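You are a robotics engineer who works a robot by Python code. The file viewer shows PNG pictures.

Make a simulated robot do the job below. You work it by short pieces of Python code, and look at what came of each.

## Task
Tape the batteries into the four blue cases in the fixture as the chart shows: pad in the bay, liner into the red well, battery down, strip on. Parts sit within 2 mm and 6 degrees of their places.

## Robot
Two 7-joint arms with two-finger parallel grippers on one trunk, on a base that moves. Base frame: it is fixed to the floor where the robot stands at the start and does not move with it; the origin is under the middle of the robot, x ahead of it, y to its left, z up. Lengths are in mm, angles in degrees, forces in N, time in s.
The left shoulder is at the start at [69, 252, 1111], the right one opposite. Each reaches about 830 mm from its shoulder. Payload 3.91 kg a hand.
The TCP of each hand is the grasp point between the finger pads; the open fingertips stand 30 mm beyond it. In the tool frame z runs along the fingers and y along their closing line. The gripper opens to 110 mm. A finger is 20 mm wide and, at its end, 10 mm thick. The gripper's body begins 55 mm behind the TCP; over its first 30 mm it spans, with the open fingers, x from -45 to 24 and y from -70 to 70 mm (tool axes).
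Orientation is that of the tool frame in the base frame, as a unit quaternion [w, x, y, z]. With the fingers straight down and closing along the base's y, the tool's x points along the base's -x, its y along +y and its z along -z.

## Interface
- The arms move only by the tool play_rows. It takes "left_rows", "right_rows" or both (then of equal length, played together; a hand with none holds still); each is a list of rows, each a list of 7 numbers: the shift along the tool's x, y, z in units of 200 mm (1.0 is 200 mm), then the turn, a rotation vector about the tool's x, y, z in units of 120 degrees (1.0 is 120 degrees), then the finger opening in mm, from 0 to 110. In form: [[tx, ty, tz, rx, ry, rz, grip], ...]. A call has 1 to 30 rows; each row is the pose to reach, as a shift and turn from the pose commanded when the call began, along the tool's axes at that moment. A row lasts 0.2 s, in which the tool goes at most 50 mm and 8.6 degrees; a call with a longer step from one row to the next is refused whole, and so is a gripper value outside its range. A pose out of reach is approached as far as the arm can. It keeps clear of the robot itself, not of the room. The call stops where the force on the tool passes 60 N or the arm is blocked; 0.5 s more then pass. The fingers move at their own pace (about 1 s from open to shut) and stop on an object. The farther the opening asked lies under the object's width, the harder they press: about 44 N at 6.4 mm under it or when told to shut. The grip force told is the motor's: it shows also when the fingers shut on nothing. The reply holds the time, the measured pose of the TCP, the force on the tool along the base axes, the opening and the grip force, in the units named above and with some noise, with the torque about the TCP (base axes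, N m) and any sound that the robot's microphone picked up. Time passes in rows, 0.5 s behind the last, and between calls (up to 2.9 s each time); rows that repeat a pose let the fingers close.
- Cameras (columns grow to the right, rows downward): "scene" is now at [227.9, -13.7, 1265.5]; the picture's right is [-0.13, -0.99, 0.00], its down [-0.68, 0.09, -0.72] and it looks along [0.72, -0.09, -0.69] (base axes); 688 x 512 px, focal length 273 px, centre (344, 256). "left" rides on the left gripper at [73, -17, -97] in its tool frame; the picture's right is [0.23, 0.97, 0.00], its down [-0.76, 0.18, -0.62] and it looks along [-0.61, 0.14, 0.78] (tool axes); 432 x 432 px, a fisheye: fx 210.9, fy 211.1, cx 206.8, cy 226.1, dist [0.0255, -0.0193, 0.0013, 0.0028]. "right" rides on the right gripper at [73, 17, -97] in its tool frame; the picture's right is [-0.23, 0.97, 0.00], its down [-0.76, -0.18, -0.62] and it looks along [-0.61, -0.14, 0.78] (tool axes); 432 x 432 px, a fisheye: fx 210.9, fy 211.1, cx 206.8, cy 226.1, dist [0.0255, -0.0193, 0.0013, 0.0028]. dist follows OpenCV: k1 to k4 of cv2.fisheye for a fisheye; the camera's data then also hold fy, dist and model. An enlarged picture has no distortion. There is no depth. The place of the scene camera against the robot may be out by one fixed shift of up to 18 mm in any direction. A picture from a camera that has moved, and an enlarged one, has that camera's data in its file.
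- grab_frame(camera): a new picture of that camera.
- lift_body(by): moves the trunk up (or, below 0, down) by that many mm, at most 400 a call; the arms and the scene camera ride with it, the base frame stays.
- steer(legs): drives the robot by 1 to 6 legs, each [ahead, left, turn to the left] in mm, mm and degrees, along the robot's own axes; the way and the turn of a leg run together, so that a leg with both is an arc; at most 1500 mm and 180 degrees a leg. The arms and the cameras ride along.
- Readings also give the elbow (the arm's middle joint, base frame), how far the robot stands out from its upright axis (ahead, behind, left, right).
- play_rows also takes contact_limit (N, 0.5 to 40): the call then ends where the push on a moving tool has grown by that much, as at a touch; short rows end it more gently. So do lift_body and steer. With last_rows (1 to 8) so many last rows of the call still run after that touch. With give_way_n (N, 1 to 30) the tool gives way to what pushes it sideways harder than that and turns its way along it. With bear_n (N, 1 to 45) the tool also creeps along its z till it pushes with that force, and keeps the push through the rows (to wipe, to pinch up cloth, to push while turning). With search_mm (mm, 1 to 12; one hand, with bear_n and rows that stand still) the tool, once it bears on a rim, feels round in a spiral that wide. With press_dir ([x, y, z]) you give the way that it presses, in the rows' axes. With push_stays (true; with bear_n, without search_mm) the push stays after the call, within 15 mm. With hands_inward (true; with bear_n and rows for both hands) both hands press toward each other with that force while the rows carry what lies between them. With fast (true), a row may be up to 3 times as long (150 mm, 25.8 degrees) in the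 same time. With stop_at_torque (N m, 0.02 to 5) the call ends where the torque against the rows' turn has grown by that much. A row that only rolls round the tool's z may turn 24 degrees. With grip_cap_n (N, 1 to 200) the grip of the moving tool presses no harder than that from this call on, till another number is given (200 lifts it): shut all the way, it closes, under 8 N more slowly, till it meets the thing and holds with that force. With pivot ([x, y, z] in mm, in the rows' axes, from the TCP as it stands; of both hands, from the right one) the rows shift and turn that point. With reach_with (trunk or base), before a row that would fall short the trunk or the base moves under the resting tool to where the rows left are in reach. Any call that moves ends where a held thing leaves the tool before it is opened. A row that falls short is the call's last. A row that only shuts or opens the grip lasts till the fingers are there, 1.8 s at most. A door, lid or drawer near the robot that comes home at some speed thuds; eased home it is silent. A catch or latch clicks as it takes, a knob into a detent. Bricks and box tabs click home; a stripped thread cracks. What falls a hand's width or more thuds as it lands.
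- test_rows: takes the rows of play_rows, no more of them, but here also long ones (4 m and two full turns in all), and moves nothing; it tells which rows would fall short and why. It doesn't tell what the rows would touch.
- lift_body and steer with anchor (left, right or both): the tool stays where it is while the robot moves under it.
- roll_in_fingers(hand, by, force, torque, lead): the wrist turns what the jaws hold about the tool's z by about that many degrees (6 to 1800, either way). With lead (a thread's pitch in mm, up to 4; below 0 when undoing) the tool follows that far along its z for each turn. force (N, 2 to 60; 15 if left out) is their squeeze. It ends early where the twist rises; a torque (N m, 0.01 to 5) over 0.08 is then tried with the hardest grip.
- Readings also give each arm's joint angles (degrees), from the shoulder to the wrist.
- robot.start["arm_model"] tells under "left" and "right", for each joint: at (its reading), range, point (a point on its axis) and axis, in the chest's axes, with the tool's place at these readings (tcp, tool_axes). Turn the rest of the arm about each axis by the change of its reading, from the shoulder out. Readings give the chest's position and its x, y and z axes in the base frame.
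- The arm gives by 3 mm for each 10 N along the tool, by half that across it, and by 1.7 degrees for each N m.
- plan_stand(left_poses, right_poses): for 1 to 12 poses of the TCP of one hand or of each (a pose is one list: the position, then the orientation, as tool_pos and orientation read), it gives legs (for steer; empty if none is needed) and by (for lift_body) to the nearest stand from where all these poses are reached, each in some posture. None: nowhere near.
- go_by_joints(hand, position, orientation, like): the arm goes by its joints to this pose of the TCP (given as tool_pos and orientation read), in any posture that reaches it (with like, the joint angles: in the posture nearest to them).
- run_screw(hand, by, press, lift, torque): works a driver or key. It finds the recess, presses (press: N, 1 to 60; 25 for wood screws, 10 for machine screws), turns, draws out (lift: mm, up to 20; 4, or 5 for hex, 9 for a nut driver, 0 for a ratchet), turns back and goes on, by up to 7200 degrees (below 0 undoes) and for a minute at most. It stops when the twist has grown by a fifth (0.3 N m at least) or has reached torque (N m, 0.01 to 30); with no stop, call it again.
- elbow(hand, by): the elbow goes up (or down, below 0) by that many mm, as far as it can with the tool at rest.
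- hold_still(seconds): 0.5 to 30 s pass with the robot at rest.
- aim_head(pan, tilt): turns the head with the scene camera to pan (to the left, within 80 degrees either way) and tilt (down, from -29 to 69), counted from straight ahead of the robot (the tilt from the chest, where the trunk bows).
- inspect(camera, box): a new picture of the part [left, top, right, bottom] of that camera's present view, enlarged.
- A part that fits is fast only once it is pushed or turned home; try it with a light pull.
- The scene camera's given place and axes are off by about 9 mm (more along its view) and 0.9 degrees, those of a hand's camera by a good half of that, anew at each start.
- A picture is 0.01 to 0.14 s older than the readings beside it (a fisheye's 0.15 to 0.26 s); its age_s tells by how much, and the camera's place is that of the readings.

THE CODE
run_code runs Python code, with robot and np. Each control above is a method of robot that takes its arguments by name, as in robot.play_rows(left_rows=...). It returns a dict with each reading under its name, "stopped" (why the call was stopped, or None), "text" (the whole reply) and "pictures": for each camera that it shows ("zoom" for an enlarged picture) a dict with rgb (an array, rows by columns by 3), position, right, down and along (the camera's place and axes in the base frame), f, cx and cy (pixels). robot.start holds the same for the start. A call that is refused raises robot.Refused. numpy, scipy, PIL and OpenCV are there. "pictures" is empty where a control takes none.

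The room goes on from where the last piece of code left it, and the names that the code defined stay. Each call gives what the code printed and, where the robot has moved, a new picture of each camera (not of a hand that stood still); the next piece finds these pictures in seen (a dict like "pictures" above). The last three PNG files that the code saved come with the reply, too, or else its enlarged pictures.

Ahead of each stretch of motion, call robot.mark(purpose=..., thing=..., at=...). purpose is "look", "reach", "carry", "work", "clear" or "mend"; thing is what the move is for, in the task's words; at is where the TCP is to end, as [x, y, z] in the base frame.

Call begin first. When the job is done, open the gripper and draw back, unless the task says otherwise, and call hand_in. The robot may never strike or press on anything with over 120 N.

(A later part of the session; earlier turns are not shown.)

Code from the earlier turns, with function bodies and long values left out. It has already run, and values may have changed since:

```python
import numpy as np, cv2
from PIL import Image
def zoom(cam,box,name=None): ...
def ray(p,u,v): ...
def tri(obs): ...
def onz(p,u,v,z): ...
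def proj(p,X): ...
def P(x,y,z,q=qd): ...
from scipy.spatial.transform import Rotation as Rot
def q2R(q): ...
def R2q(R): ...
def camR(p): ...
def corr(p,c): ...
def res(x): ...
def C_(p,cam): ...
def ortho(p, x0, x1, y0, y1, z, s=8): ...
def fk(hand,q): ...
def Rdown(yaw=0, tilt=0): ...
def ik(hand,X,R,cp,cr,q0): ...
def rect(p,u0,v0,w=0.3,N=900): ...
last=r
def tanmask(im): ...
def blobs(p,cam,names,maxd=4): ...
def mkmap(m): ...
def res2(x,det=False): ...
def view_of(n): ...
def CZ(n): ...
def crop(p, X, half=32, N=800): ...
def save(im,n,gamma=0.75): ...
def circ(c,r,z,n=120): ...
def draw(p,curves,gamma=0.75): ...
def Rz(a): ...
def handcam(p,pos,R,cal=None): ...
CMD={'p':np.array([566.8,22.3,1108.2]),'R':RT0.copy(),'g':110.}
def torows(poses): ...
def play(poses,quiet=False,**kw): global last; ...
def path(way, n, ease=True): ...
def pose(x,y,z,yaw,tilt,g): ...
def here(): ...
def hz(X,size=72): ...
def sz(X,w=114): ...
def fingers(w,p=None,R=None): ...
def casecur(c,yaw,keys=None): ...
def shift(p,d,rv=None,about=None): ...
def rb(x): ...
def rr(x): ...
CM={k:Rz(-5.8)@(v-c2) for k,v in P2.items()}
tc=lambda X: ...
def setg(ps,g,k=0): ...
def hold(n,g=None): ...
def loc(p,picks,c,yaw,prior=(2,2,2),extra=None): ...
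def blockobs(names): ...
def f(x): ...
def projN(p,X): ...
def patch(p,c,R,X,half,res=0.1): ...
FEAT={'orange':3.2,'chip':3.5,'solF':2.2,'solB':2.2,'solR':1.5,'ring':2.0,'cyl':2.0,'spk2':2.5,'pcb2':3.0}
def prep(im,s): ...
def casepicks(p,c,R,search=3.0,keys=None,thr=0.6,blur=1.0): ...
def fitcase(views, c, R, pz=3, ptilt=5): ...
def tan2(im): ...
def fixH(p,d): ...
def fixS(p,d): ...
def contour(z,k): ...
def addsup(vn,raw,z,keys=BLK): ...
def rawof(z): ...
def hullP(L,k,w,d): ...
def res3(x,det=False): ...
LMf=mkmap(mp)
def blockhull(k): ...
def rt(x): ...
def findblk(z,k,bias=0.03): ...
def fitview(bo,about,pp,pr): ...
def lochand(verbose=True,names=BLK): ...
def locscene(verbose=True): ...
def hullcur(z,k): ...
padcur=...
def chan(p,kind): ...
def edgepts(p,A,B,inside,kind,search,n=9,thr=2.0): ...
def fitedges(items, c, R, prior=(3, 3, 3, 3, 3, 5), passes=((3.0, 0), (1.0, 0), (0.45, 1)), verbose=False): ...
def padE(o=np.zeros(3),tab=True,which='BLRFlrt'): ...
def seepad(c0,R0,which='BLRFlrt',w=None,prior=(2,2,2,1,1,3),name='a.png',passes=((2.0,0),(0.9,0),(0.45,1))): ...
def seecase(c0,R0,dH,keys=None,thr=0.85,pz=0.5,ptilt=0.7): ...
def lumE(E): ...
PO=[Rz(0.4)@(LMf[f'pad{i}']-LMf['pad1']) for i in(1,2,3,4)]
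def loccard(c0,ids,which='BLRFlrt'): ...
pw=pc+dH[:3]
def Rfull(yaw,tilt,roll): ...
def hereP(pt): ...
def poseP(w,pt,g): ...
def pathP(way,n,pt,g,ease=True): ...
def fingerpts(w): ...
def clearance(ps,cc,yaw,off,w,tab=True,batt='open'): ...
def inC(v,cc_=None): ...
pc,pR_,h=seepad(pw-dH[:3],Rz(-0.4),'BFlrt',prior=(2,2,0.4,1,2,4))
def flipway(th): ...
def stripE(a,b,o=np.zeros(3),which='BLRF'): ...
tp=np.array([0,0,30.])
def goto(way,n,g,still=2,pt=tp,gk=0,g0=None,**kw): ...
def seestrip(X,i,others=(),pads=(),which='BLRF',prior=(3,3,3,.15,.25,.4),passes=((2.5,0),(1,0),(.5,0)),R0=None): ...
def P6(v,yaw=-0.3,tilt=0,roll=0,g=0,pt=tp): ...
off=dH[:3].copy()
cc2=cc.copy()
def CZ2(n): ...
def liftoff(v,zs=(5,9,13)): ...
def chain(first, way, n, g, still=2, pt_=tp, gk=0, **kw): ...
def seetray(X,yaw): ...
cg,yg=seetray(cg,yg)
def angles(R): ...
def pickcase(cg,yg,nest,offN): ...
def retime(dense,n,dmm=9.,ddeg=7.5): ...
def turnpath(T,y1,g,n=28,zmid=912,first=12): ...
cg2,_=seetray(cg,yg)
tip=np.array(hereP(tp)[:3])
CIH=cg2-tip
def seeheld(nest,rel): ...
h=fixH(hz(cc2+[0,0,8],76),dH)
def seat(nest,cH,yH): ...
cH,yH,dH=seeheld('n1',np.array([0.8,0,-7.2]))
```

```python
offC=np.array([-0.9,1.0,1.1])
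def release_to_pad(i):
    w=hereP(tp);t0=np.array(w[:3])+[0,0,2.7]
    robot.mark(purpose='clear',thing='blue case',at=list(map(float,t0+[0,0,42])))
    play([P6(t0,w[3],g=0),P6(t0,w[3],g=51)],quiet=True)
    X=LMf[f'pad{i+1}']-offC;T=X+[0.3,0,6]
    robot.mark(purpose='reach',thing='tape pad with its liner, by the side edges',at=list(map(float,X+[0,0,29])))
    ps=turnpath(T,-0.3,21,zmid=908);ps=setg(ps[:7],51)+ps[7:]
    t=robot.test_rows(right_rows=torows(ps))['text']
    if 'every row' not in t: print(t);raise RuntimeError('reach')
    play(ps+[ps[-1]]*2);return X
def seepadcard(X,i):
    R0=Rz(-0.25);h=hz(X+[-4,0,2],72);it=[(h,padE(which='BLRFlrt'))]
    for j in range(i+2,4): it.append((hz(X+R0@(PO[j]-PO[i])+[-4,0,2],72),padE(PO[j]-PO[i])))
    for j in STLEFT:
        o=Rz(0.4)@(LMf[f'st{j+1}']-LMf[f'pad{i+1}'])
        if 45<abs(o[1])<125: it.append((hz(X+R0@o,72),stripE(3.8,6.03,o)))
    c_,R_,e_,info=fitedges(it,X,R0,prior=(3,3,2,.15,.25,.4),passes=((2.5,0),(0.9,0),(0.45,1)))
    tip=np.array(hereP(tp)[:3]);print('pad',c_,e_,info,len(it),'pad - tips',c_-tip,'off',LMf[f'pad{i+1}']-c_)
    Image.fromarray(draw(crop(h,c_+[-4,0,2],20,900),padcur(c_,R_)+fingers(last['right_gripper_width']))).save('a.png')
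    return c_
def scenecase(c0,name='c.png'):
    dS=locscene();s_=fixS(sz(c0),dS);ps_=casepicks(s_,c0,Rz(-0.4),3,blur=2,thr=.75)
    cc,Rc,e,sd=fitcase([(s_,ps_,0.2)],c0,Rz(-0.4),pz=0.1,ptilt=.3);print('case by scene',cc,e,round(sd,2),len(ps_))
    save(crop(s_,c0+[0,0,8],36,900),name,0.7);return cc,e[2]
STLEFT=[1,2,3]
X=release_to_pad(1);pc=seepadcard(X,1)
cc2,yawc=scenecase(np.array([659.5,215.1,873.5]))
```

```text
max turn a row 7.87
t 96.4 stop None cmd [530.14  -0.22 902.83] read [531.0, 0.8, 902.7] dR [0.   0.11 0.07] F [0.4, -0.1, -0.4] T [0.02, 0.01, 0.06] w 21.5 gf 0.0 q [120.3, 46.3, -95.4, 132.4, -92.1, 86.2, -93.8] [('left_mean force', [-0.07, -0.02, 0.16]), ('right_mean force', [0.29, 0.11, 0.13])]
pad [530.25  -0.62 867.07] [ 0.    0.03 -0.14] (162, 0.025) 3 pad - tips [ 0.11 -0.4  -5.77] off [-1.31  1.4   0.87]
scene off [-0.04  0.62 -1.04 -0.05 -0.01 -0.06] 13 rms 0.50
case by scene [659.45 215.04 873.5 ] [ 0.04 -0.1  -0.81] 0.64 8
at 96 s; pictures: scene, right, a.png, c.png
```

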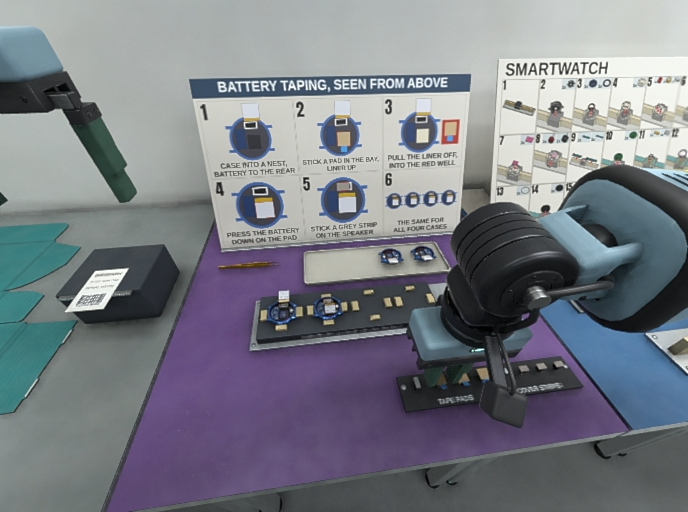

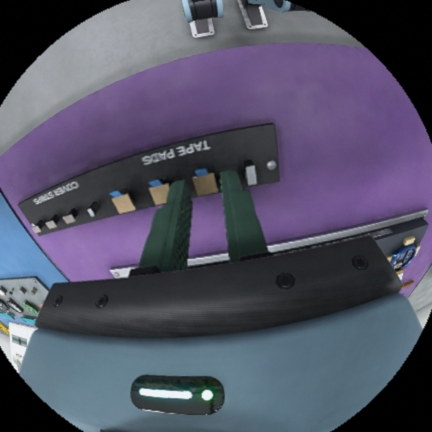

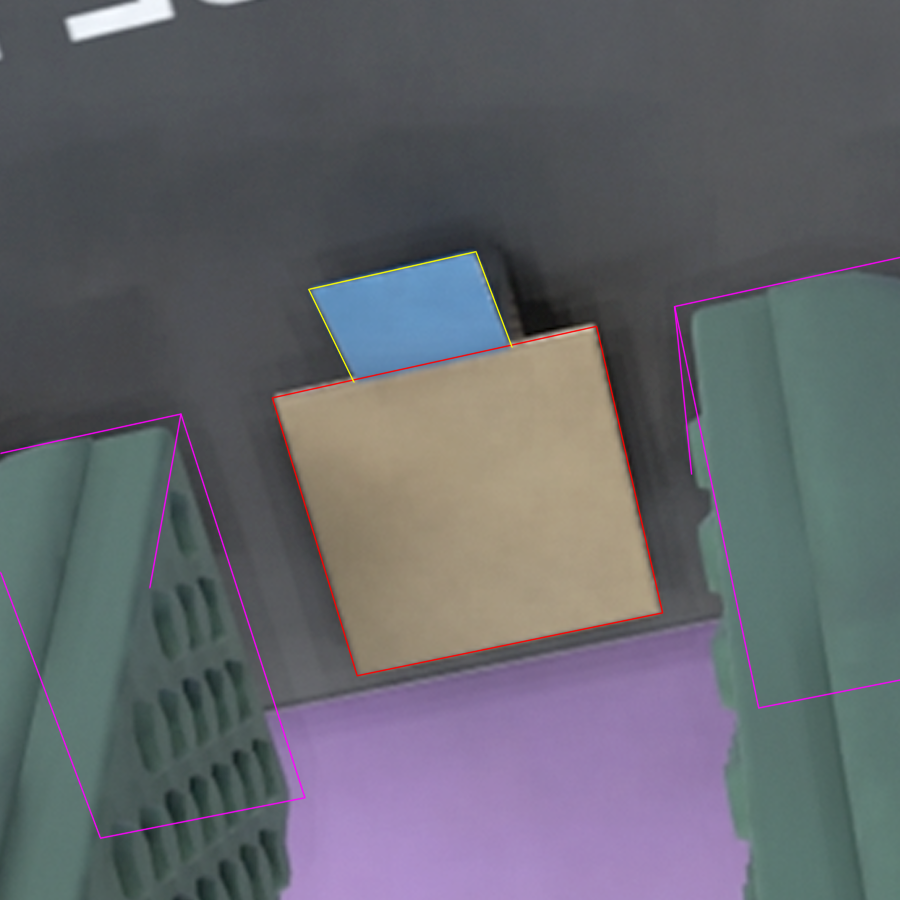

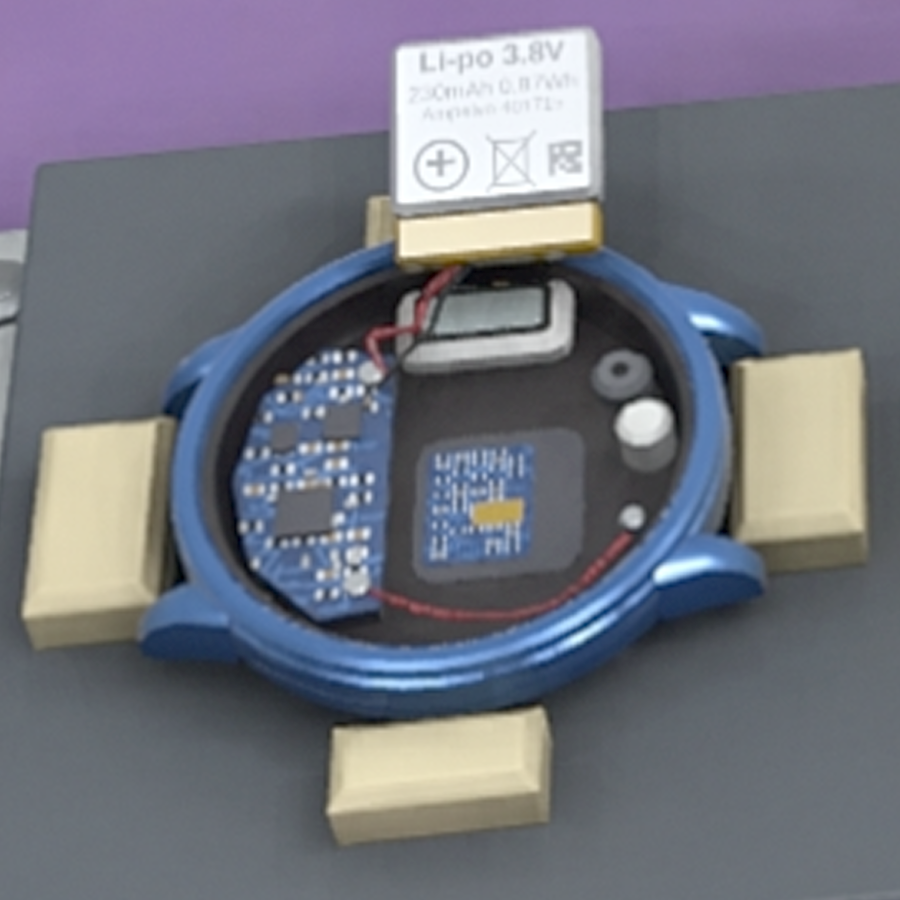

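```python
def takepad(pc,i,offN,nm):
    global off
    G=pc+[0.3,0,-1.3]
    r=play([P6(G+[0,0,dz],g=21) for dz in(4,1.2,0)]+[P6(G,g=0)]*2,grip_cap_n=10)
    if not 13<r['right_gripper_width']<15.2: raise RuntimeError('width')
    off=np.array(offN,float);T=inC([-3.6,-3.8,14])
    robot.mark(purpose='carry',thing='tape pad with its liner into the bay of the '+nm+' case',at=list(map(float,T+[0,0,25.6])))
    L=lambda a:(G+(T-G)*a)[:2]
    first=[P6(G+[0,0,dz]) for dz in(1.5,5)]
    chain(first,[[*L(.08),888,-0.3,0,0],[*L(.5),903,(yawc-.3)/2,0,0],[*L(.93),898,yawc,0,0],[*T,yawc,0,0]],12,0)
    return checkpad(i)
def checkpad(i=None):
    global off,cc2
    dH=lochand();off=dH[:3].copy();tip=np.array(hereP(tp)[:3])
    pc,pR_,_=seepad(tip+[-0.3,0,1.3],Rz(yawc),'BFlrt',prior=(1.5,0.3,0.3,.5,3,1))
    cc,Rc,h=seecase(cc2,Rz(yawc),dH,keys=['solF','spk2','ring','solR'],thr=0.8,pz=0.1,ptilt=0.2)
    v=Rz(-yawc)@(pc+off-cc2);print('pad in case (scene pose)',v,'(hand pose)',Rz(-yawc)@(pc+off-cc),'tips z',tip[2]+off[2]-cc2[2],'pad-tips',pc-tip)
    Image.fromarray(draw(crop(h,cc2+[0,0,7],30,900),casecur(cc2,yawc,list(FEAT))+padcur(pc+off,pR_))).save('b.png')
    if i is not None: save(crop(sz(LMf[f'pad{i+1}']),LMf[f'pad{i+1}'],40,500),'c.png',0.8)
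    return v,Rz(-yawc)@(pc+off-cc),tip[2]+off[2]-cc2[2]
v1,v2,zt=takepad(pc,1,[-2,0.5,0.5],'first')
```

```text
t 98.4 stop None cmd [530.55  -0.62 895.77] read [530.9, -0.4, 896.1] dR [ 0.    0.11 -0.04] F [0.4, 0.9, -0.1] T [0.02, 0.0, 0.03] w 14.4 gf 8.1 q [119.5, 46.5, -95.9, 132.2, -93.3, 85.7, -93.9] [('left_mean force', [-0.24, 0.07, -0.23]), ('right_mean force', [0.73, 0.09, 0.38])]
t 101.7 stop None cmd [657.8  210.79 917.  ] read [658.6, 210.8, 915.9] dR [0.   0.11 0.01] F [0.1, -0.8, 0.7] T [0.05, 0.01, 0.0] w 14.4 gf 8.1 q [120.1, 5.0, -92.9, 82.5, -88.2, 87.4, -101.9] [('left_mean force', [-0.16, 0.02, -0.06]), ('right_mean force', [-0.46, 0.22, -0.11])]
hand off [-1.38 -0.18 -0.08  0.11  0.1   0.1 ] ['n1L', 'n1F', 'n2L', 'n2F', 'n3L', 'n3R', 'n3F', 'n3B', 'n4L', 'n4R', 'n4F', 'n4B'] rms 0.47
pad [657.26 210.77 888.27] [ 0.27 -0.39 -0.72] (45, 0.011) tab tip - fingertips [-14.57   0.13   6.22]
case [659.77 214.98 873.5 ] [-0.    0.   -0.71] 0.0 {'spk2': 0.94}
pad in case (scene pose) [-3.51 -4.5  14.69] (hand pose) [-3.83 -4.44 14.69] tips z 13.419858584283475 pad-tips [-0.54 -0.02  1.27]
at 102 s; pictures: scene, right, a.png, b.png, c.png
```

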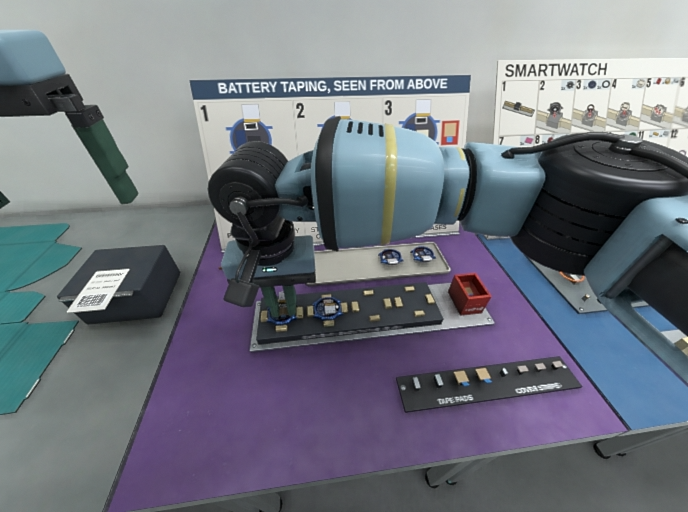

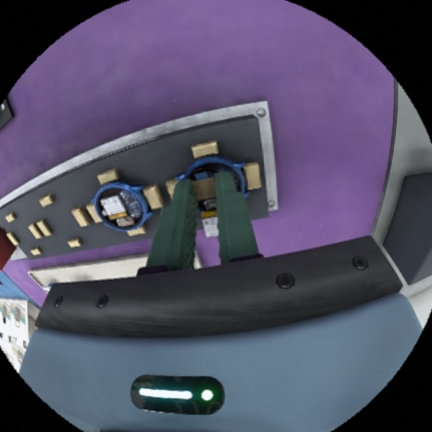

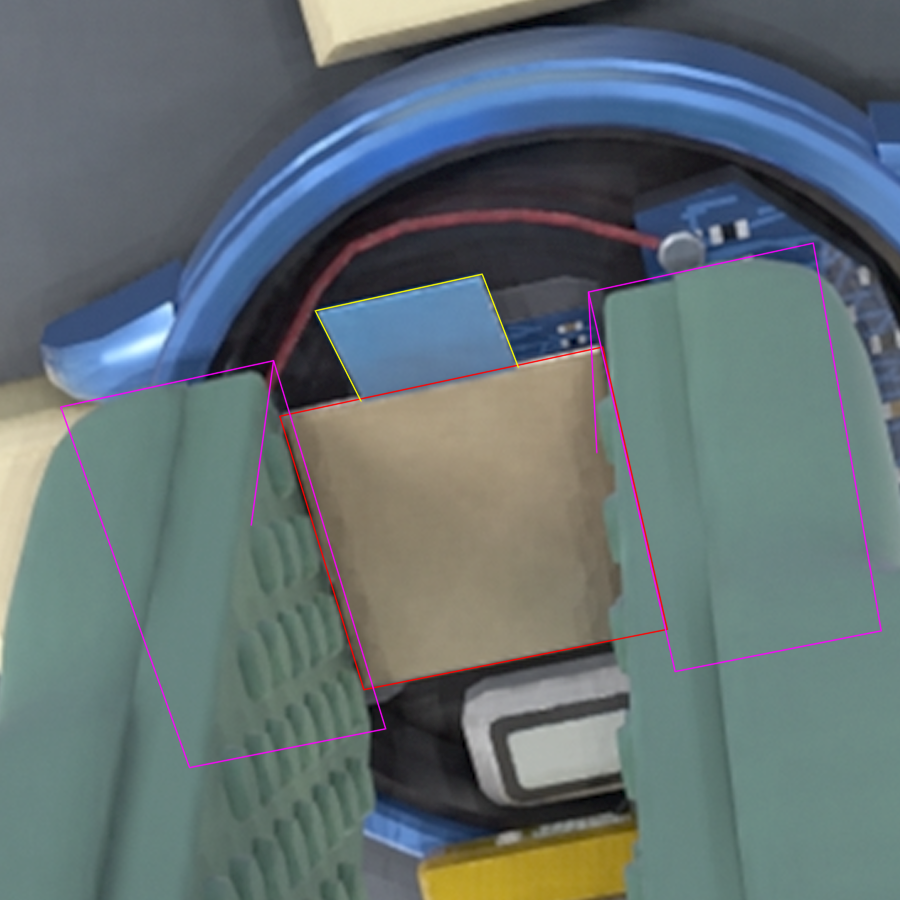

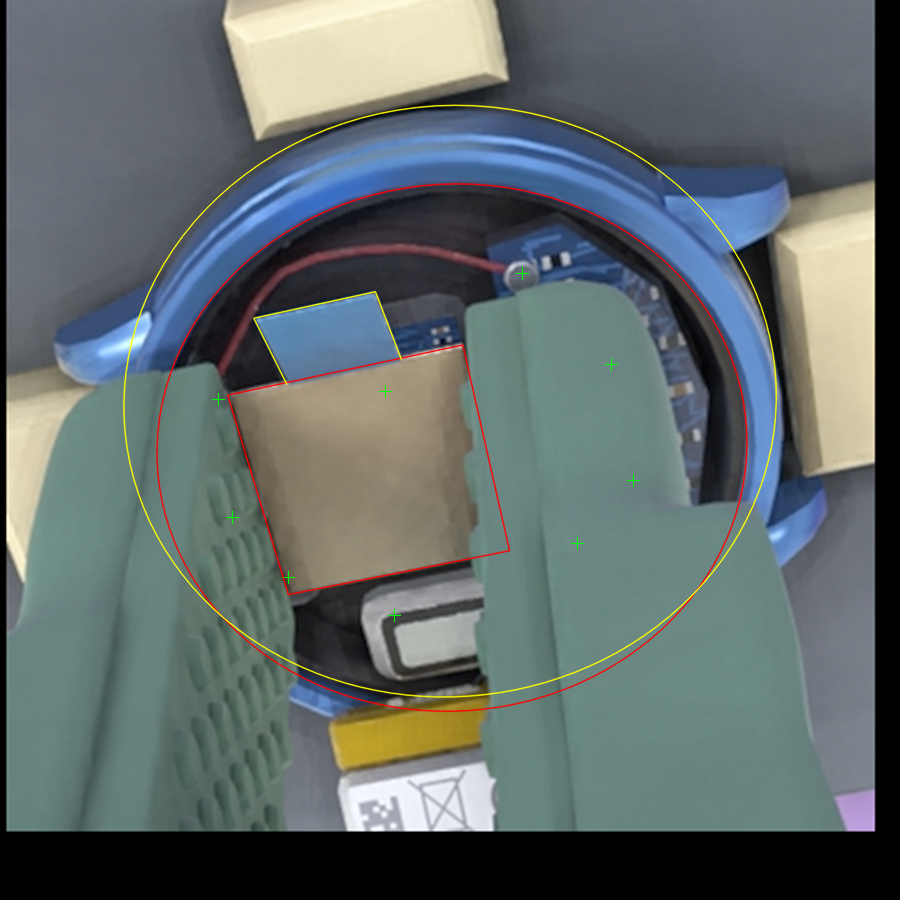

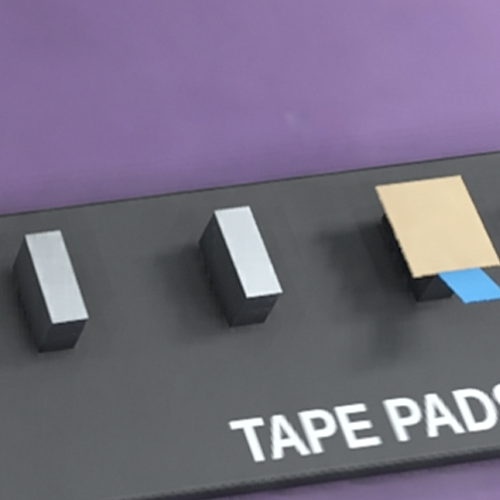

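```python
def droppad(v,zt):
    global pw,pR_,cc2,off
    tip=np.array(hereP(tp)[:3]);T=tip+[0.8*(-3.9-v[0]),0.8*(-3.9-v[1]),9.85-zt]
    play([P6(T+[0,0,dz],yawc) for dz in(2,0.6,0,0,0)])
    v1,v2,zt=checkpad();v=(v1+v2)/2
    if abs(v[0]+3.9)>0.7 or abs(v[1]+3.9)>0.6 or zt>10.5: print('not yet');return v,zt
    play(hold(3,18.5));return padinbay()
def padinbay():
    global pw,pR_,cc2,off
    dH=lochand(False);off=dH[:3].copy()
    cc,Rc,h=seecase(cc2,Rz(yawc),dH,keys=['solF','spk2','ring','solR'],thr=0.8,pz=0.1,ptilt=0.2);cc2=cc
    pc,pR_,_=seepad(cc+Rz(yawc)@[-3.9,-3.9,5.2]-off,Rz(yawc),'BFlrt',prior=(2,2,0.3,1,2,4));pw=pc+off
    print('pad in bay',Rz(-yawc)@(pw-cc));save(crop(sz(cc2),cc2+[0,0,10],30,900),'c.png',0.7)
droppad((v1+v2)/2,zt)
```

```text
t 102.8 stop None cmd [657.61 211.24 913.43] read [659.4, 212.5, 913.8] dR [0.   0.11 0.01] F [0.2, 0.5, -0.3] T [-0.02, 0.02, 0.01] w 14.4 gf 8.3 q [119.9, 4.9, -93.1, 82.3, -88.4, 87.2, -101.9] [('left_mean force', [0.2, -0.17, -0.03]), ('right_mean force', [-0.08, 0.24, 0.25])]
hand off [-1.24  0.02  0.56  0.13 -0.02  0.07] ['n1L', 'n1F', 'n2L', 'n2F', 'n3L', 'n3R', 'n3F', 'n3B', 'n4L', 'n4R', 'n4F', 'n4B'] rms 0.47
pad [657.07 211.23 884.69] [ 0.23 -0.36 -0.73] (44, 0.012) tab tip - fingertips [-14.57   0.14   6.22]
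case [659.66 214.99 873.5 ] [-0.   -0.   -0.75] 0.0 {'spk2': 0.94}
pad in case (scene pose) [-3.56 -3.84 11.74] (hand pose) [-3.77 -3.8  11.74] tips z 10.486853509642742 pad-tips [-0.54 -0.02  1.26]
t 103.8 stop None cmd [657.61 211.24 913.43] read [659.4, 212.6, 913.5] dR [0.   0.11 0.01] F [-0.3, -0.4, 0.2] T [0.03, -0.03, 0.02] w 18.4 gf 0.2 q [119.8, 4.8, -93.1, 82.3, -88.5, 87.1, -101.9] [('left_mean force', [0.13, 0.02, -0.02]), ('right_mean force', [-0.1, -0.32, 0.03])]
case [659.66 215.02 873.5 ] [-0.    0.   -0.73] 0.0 {'spk2': 0.96}
pad [656.96 211.33 878.29] [ 0.15 -0.01 -0.59] (45, 0.013) tab tip - fingertips [-14.65   0.22  -0.09]
pad in bay [-3.85 -3.61  5.05]
at 104 s; pictures: scene, right, b.png, a.png, c.png
```

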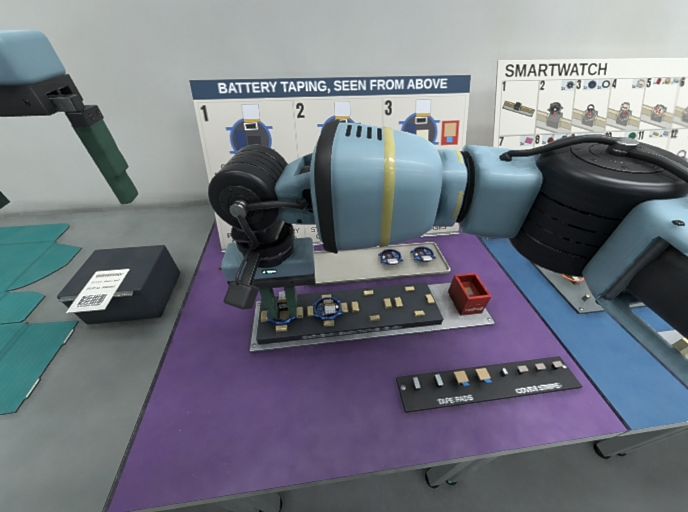

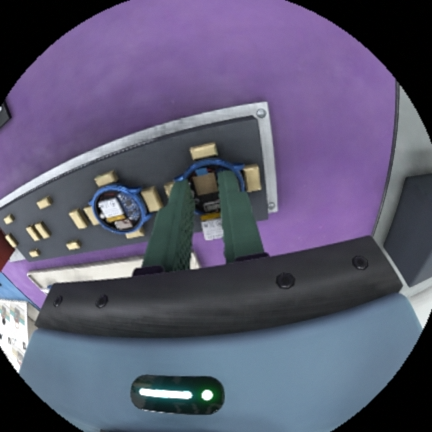

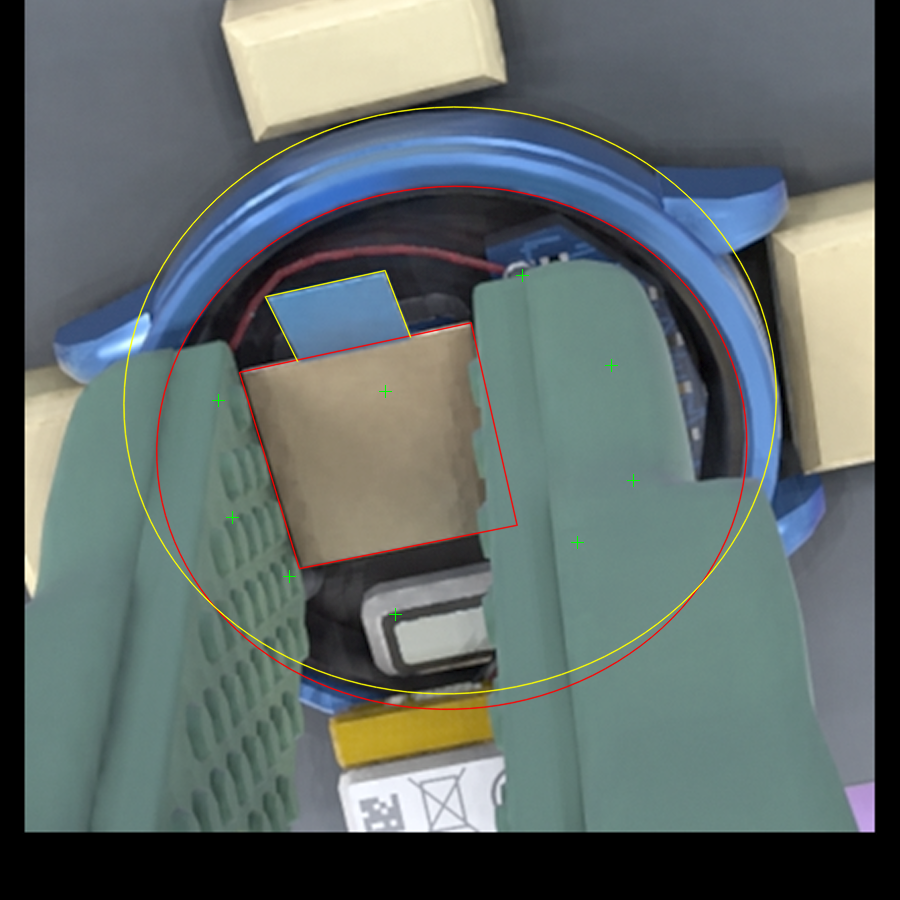

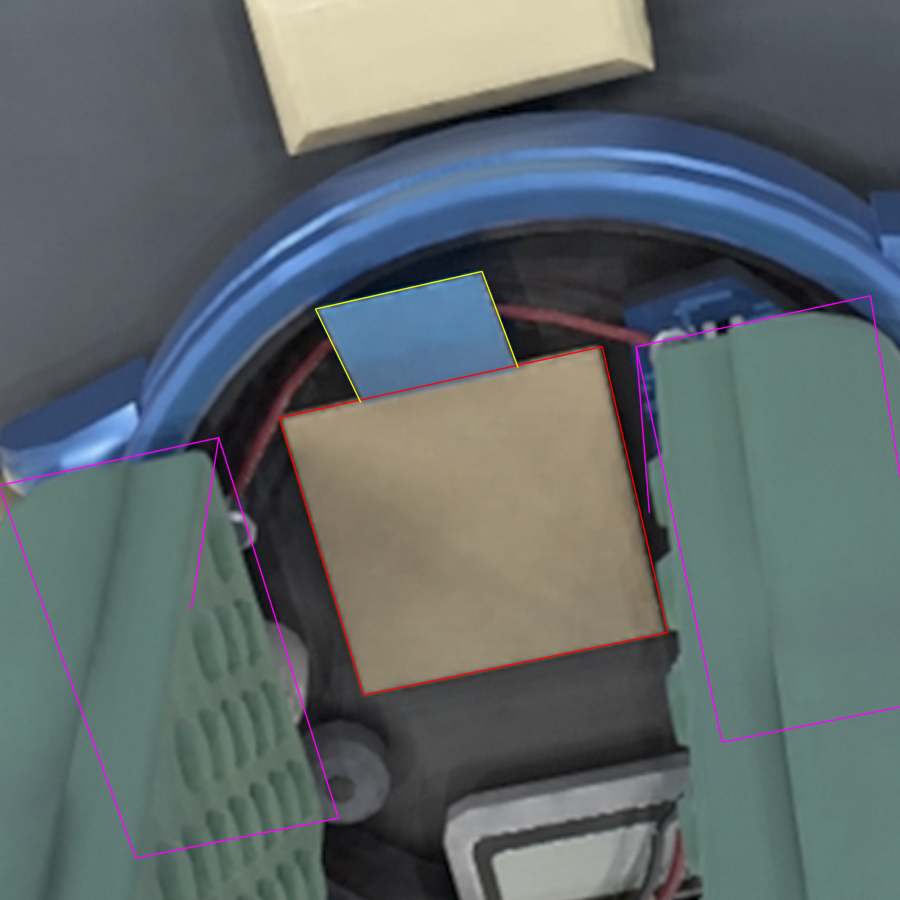

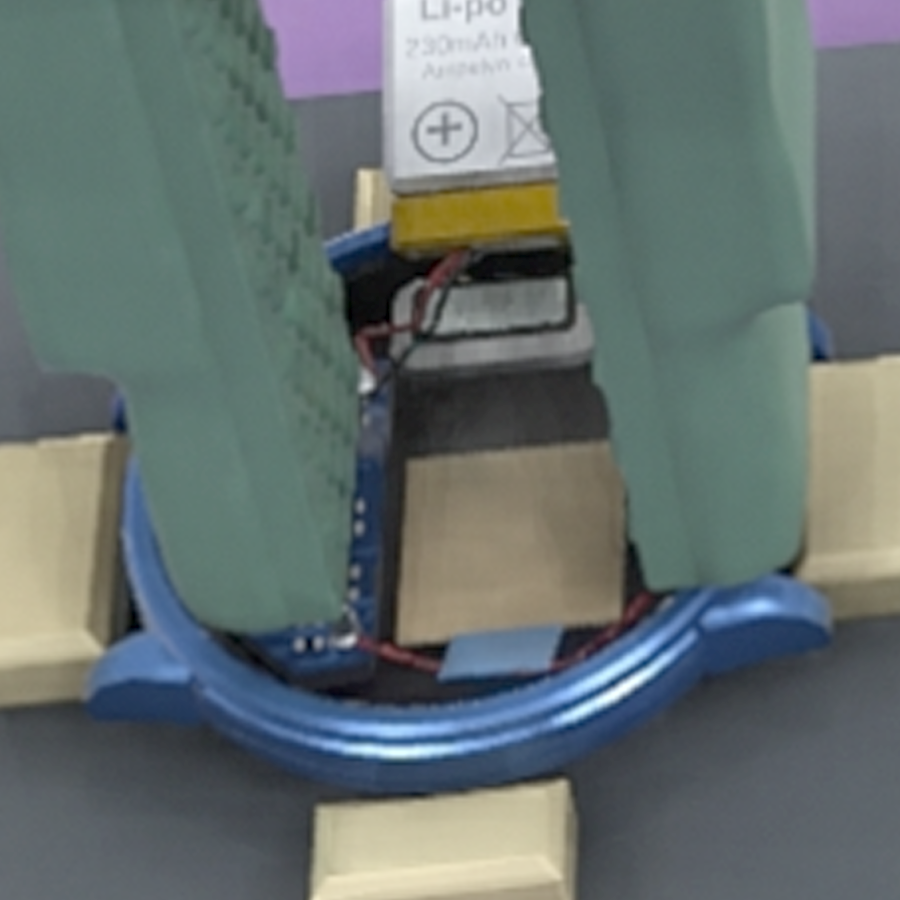

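```python
def presspad():
    global off
    pt=np.array([10,-19.1,30.]);h0=hereP(pt)
    way=[h0,[*inC([-11,-19,12.8]),yawc,-6,5],[*inC([-6.6,-7.8,11]),yawc,-18.5,12],[*inC([-6.3,-6.7,6.3]),yawc,-20,13]]
    ps=pathP(way,8,pt,18.5);print(clearance(ps,cc2,yawc,off,18.2))
    pr=[poseP([*inC([-6.3,-6.7,z]),yawc,-20,13],pt,18.5) for z in(4.8,3,1,-0.8,-1.6,-1.6,-1.6,-1.6,-1.6)]
    robot.mark(purpose='work',thing='press the pad onto the floor of the bay',at=list(map(float,pr[0][0])))
    r=play(ps+pr)
    dH=lochand();print('corner in case frame',Rz(-yawc)@(CMD['p']+CMD['R']@pt+dH[:3]-cc2))
    h=fixH(hz(cc2+[-4,-4,6],80),dH);Image.fromarray(draw(crop(h,cc2+[-2,-2,7],26,900),fingers(18.2,CMD['p']+dH[:3])+padcur(pw,pR_),0.6)).save('b.png')
    save(crop(sz(cc2),cc2+[0,0,10],30,900),'c.png',0.7)
presspad()
```

```text
[('rim', 1.6), ('rim', 2.8), ('rim', 3.2), ('cyl', 5.6), ('floor', 6.6), ('floor', 5.7), ('floor', 3.2), ('floor', 1.0)]
t 107.3 stop None cmd [653.77 219.79 906.73] read [654.4, 220.0, 912.3] dR [ 0.07 -0.32  0.04] F [-1.3, -0.7, 11.8] T [-0.17, 0.0, 0.02] w 18.1 gf 0.1 q [119.5, 12.4, -95.4, 102.6, -111.8, 73.1, -82.7] [('left_mean force', [0.01, -0.17, 0.14]), ('right_mean force', [-0.33, -0.82, 11.68])]
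hand off [-1.07 -0.37  5.98 -0.06 -0.01 -0.1 ] ['n1F', 'n2L', 'n2F', 'n3L'] rms 0.27
corner in case frame [-6.16 -7.2   4.11]
at 107 s; pictures: scene, right, b.png, c.png
```

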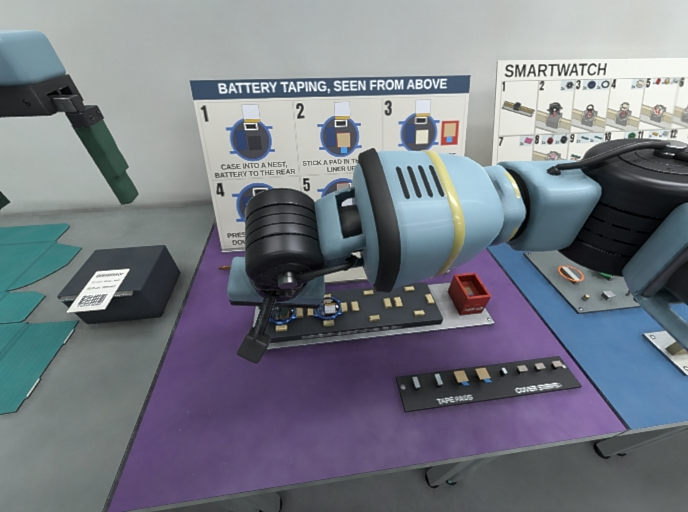

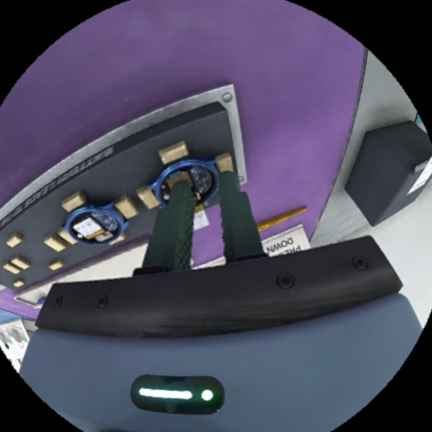

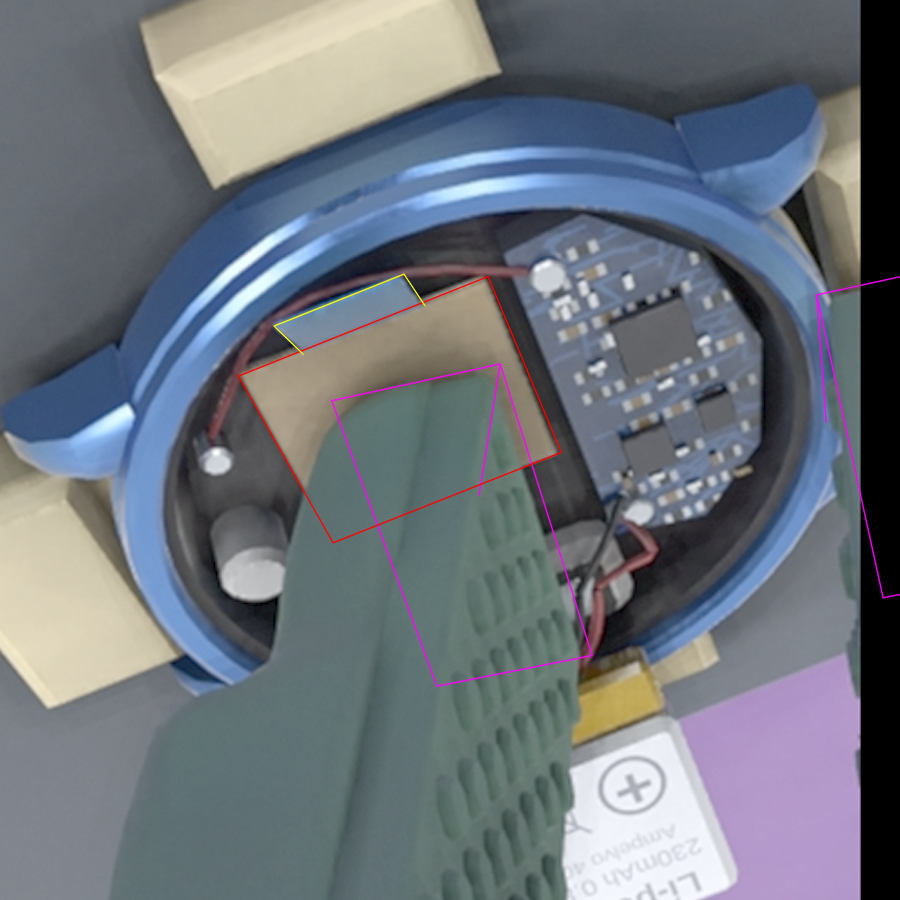

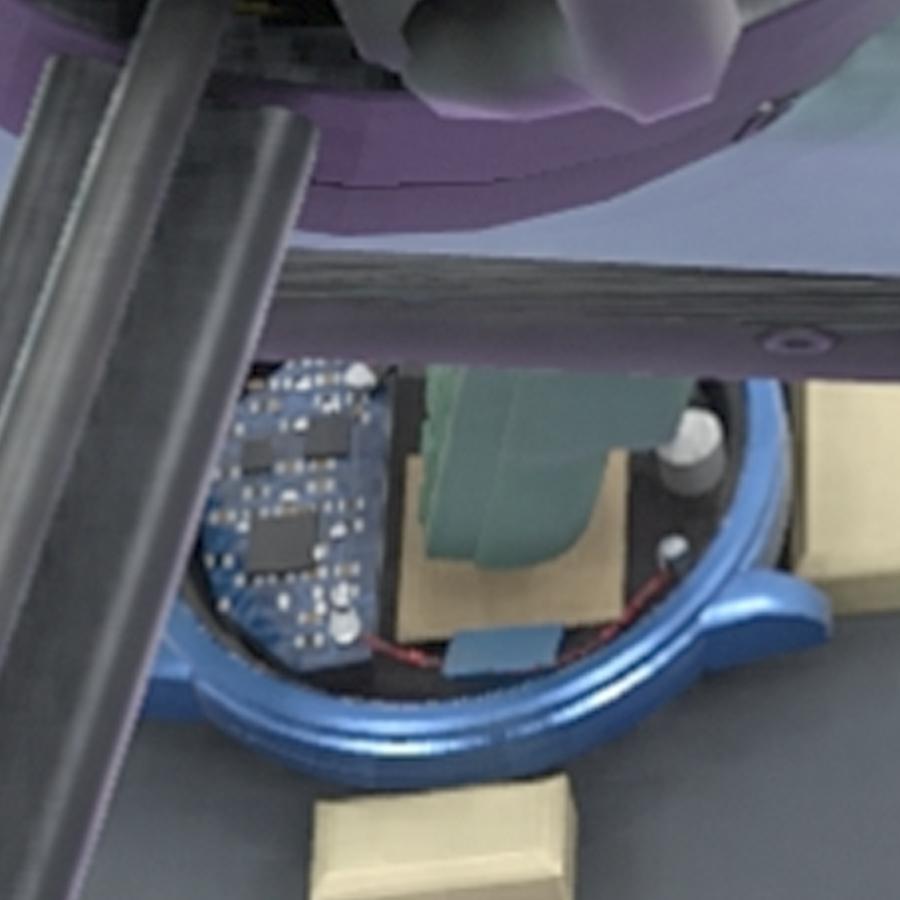

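```python
def pinchtab():
    global off
    pt=np.array([10,-19.1,30.]);v=Rz(-yawc)@(pw-cc2)
    robot.mark(purpose='reach',thing="liner's tab",at=list(map(float,inC([v[0]-13.3,v[1],39.7]))))
    endp=P6(inC([v[0]-13.3,v[1],11.2]),yawc,g=12);e_=endp[0]+endp[1]@pt
    first=[poseP([*inC([-6.3,-6.7,z]),yawc,-20,13],pt,18.5) for z in(2,6.5)]
    chain(first,[[*inC([-7,-7.5,11]),yawc,-18.5,12.3],[*inC([-17,-16,14.5]),yawc,-7,5],[*e_,yawc,0,0]],8,12,pt_=pt,gk=1)
    dH=lochand();off=dH[:3].copy();tip=np.array(hereP(tp)[:3]);zt=tip[2]+off[2]-cc2[2]
    pc,pR,h=seepad(pw-off,Rz(yawc),'BFlrt',prior=(2,2,0.3,1,2,4));tt=pc+pR@[-14,0,5.05]
    print('pad in case',Rz(-yawc)@(pc+off-cc2),'tips z',zt)
    T=np.array([tip[0],tip[1]+0.8*(tt[1]-tip[1]),tip[2]-(zt-9.65)-0.8])
    r=play([P6(T+[0,0,1],yawc,g=12)]+[P6(T,yawc,g=12)]*3)
    if r['right_mean force'][2]<0.9:
        T=T-[0,0,0.8];r=play([P6(T,yawc,g=12)]*3)
    r=play(hold(2,0),grip_cap_n=10)
    return r
r=pinchtab()
tip=np.array(hereP(tp)[:3]);h=hz(tip+[4,0,-3],72);save(crop(h,tip+[4,0,-3],15,700),'b.png',0.6)
```

```text
t 109.8 stop None cmd [643.66 211.52 914.44] read [645.3, 210.4, 915.6] dR [0.12 0.23 0.01] F [0.0, 0.5, 0.2] T [0.01, 0.0, 0.05] w 12.1 gf 0.0 q [120.0, 5.7, -93.0, 85.8, -88.5, 87.2, -99.0] [('left_mean force', [0.45, 0.0, 0.3]), ('right_mean force', [0.17, 0.09, 0.23])]
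hand off [-1.26 -0.73  0.57  0.14  0.   -0.07] ['n1L', 'n1F', 'n2F', 'n3L', 'n3R', 'n3F', 'n3B', 'n4L', 'n4R', 'n4F', 'n4B'] rms 0.47
pad [657.05 212.12 877.9 ] [ 0.26 -0.09 -0.49] (35, 0.015) tab tip - fingertips [-0.63  0.7  -1.51]
pad in case [-3.82 -3.68  4.97] tips z 11.507260964991247
t 110.7 stop None cmd [643.66 212.08 911.78] read [645.6, 211.7, 911.7] dR [ 0.12  0.23 -0.11] F [1.1, 0.0, 0.3] T [-0.03, -0.01, 0.01] w 12.1 gf 0.5 q [119.8, 5.5, -93.1, 85.7, -88.7, 87.0, -99.0] [('left_mean force', [-0.02, -0.19, 0.17]), ('right_mean force', [0.28, 0.01, 1.27])]
t 111.7 stop None cmd [643.66 212.08 911.78] read [645.5, 211.6, 911.6] dR [ 0.12  0.11 -0.11] F [0.8, 0.2, 2.0] T [-0.01, -0.02, 0.0] w 6.0 gf 20.1 q [119.8, 5.5, -93.1, 85.8, -88.8, 87.0, -98.9] [('left_mean force', [0.3, -0.08, 0.27]), ('right_mean force', [0.02, -0.04, 2.03])]
at 112 s; pictures: scene, right, a.png, b.png
```

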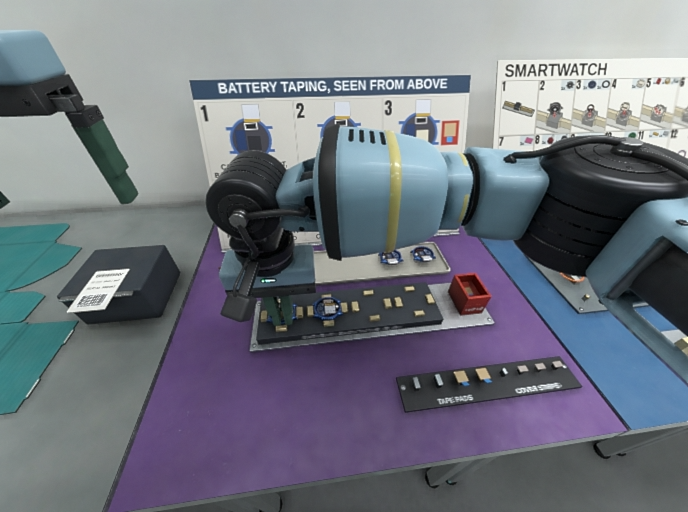

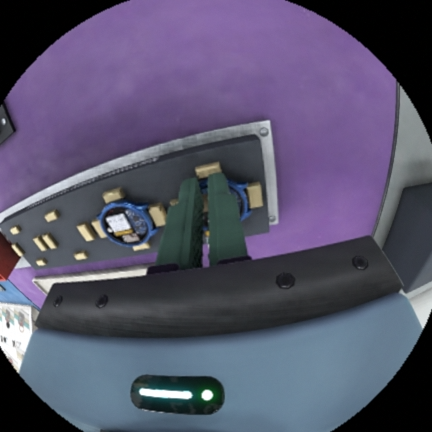

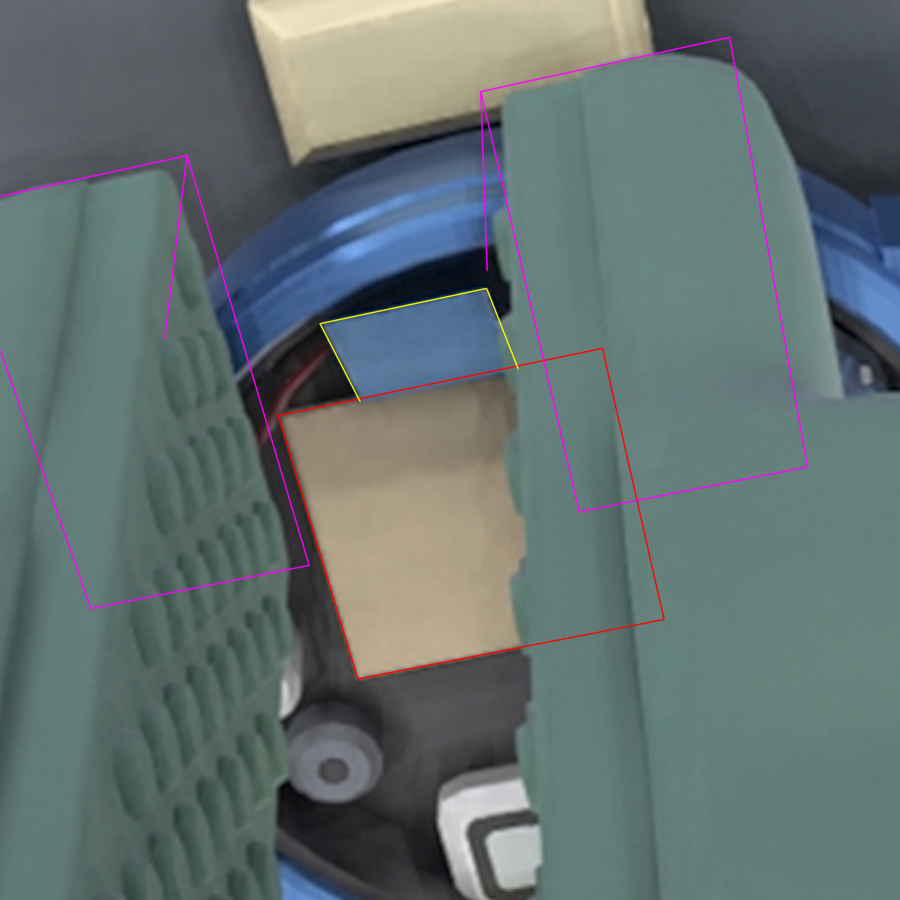

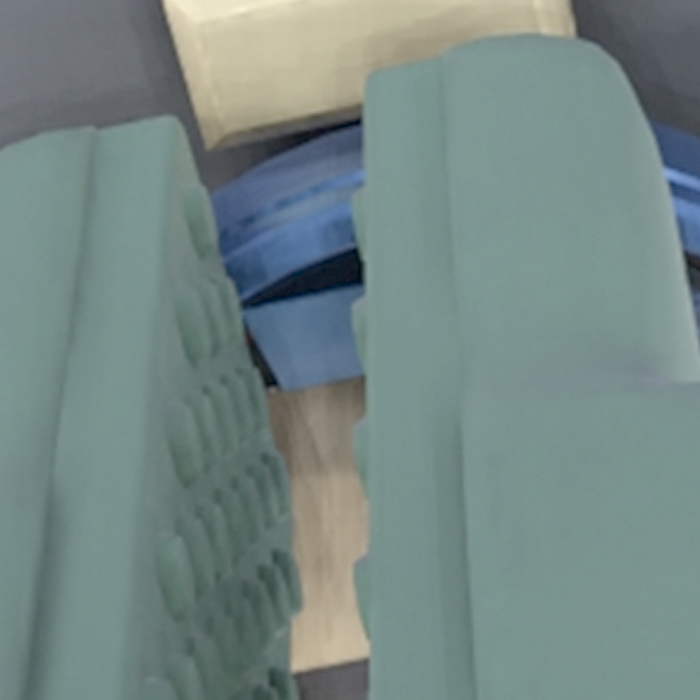

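```python
def peel():
    t0=np.array(hereP(tp)[:3])
    robot.mark(purpose='work',thing='pull the liner off the pad',at=list(map(float,CMD['p']+[0,0,12])))
    r=play([P6(t0+[0,0,dz],yawc) for dz in(1.2,2.2,3.5,5.5,8.5,12,12)])
    tip=np.array(hereP(tp)[:3]);h=hz(tip+[8,0,-10],90)
    Image.fromarray(draw(crop(h,tip+[8,0,-10],28,900),casecur(cc2-off,yawc,['solF','chip']),0.6)).save('a.png')
    save(crop(sz(cc2),cc2+[-8,-4,12],32,900),'c.png',0.6)
peel()
```

```text
t 113.3 stop None cmd [643.66 212.08 923.78] read [644.9, 213.1, 924.2] dR [ 0.12  0.11 -0.11] F [0.2, -0.6, -0.3] T [-0.01, 0.02, -0.01] w 5.9 gf 19.9 q [120.7, 5.4, -92.3, 85.6, -87.9, 88.0, -99.0] []
at 113 s; pictures: scene, right, a.png, c.png
```

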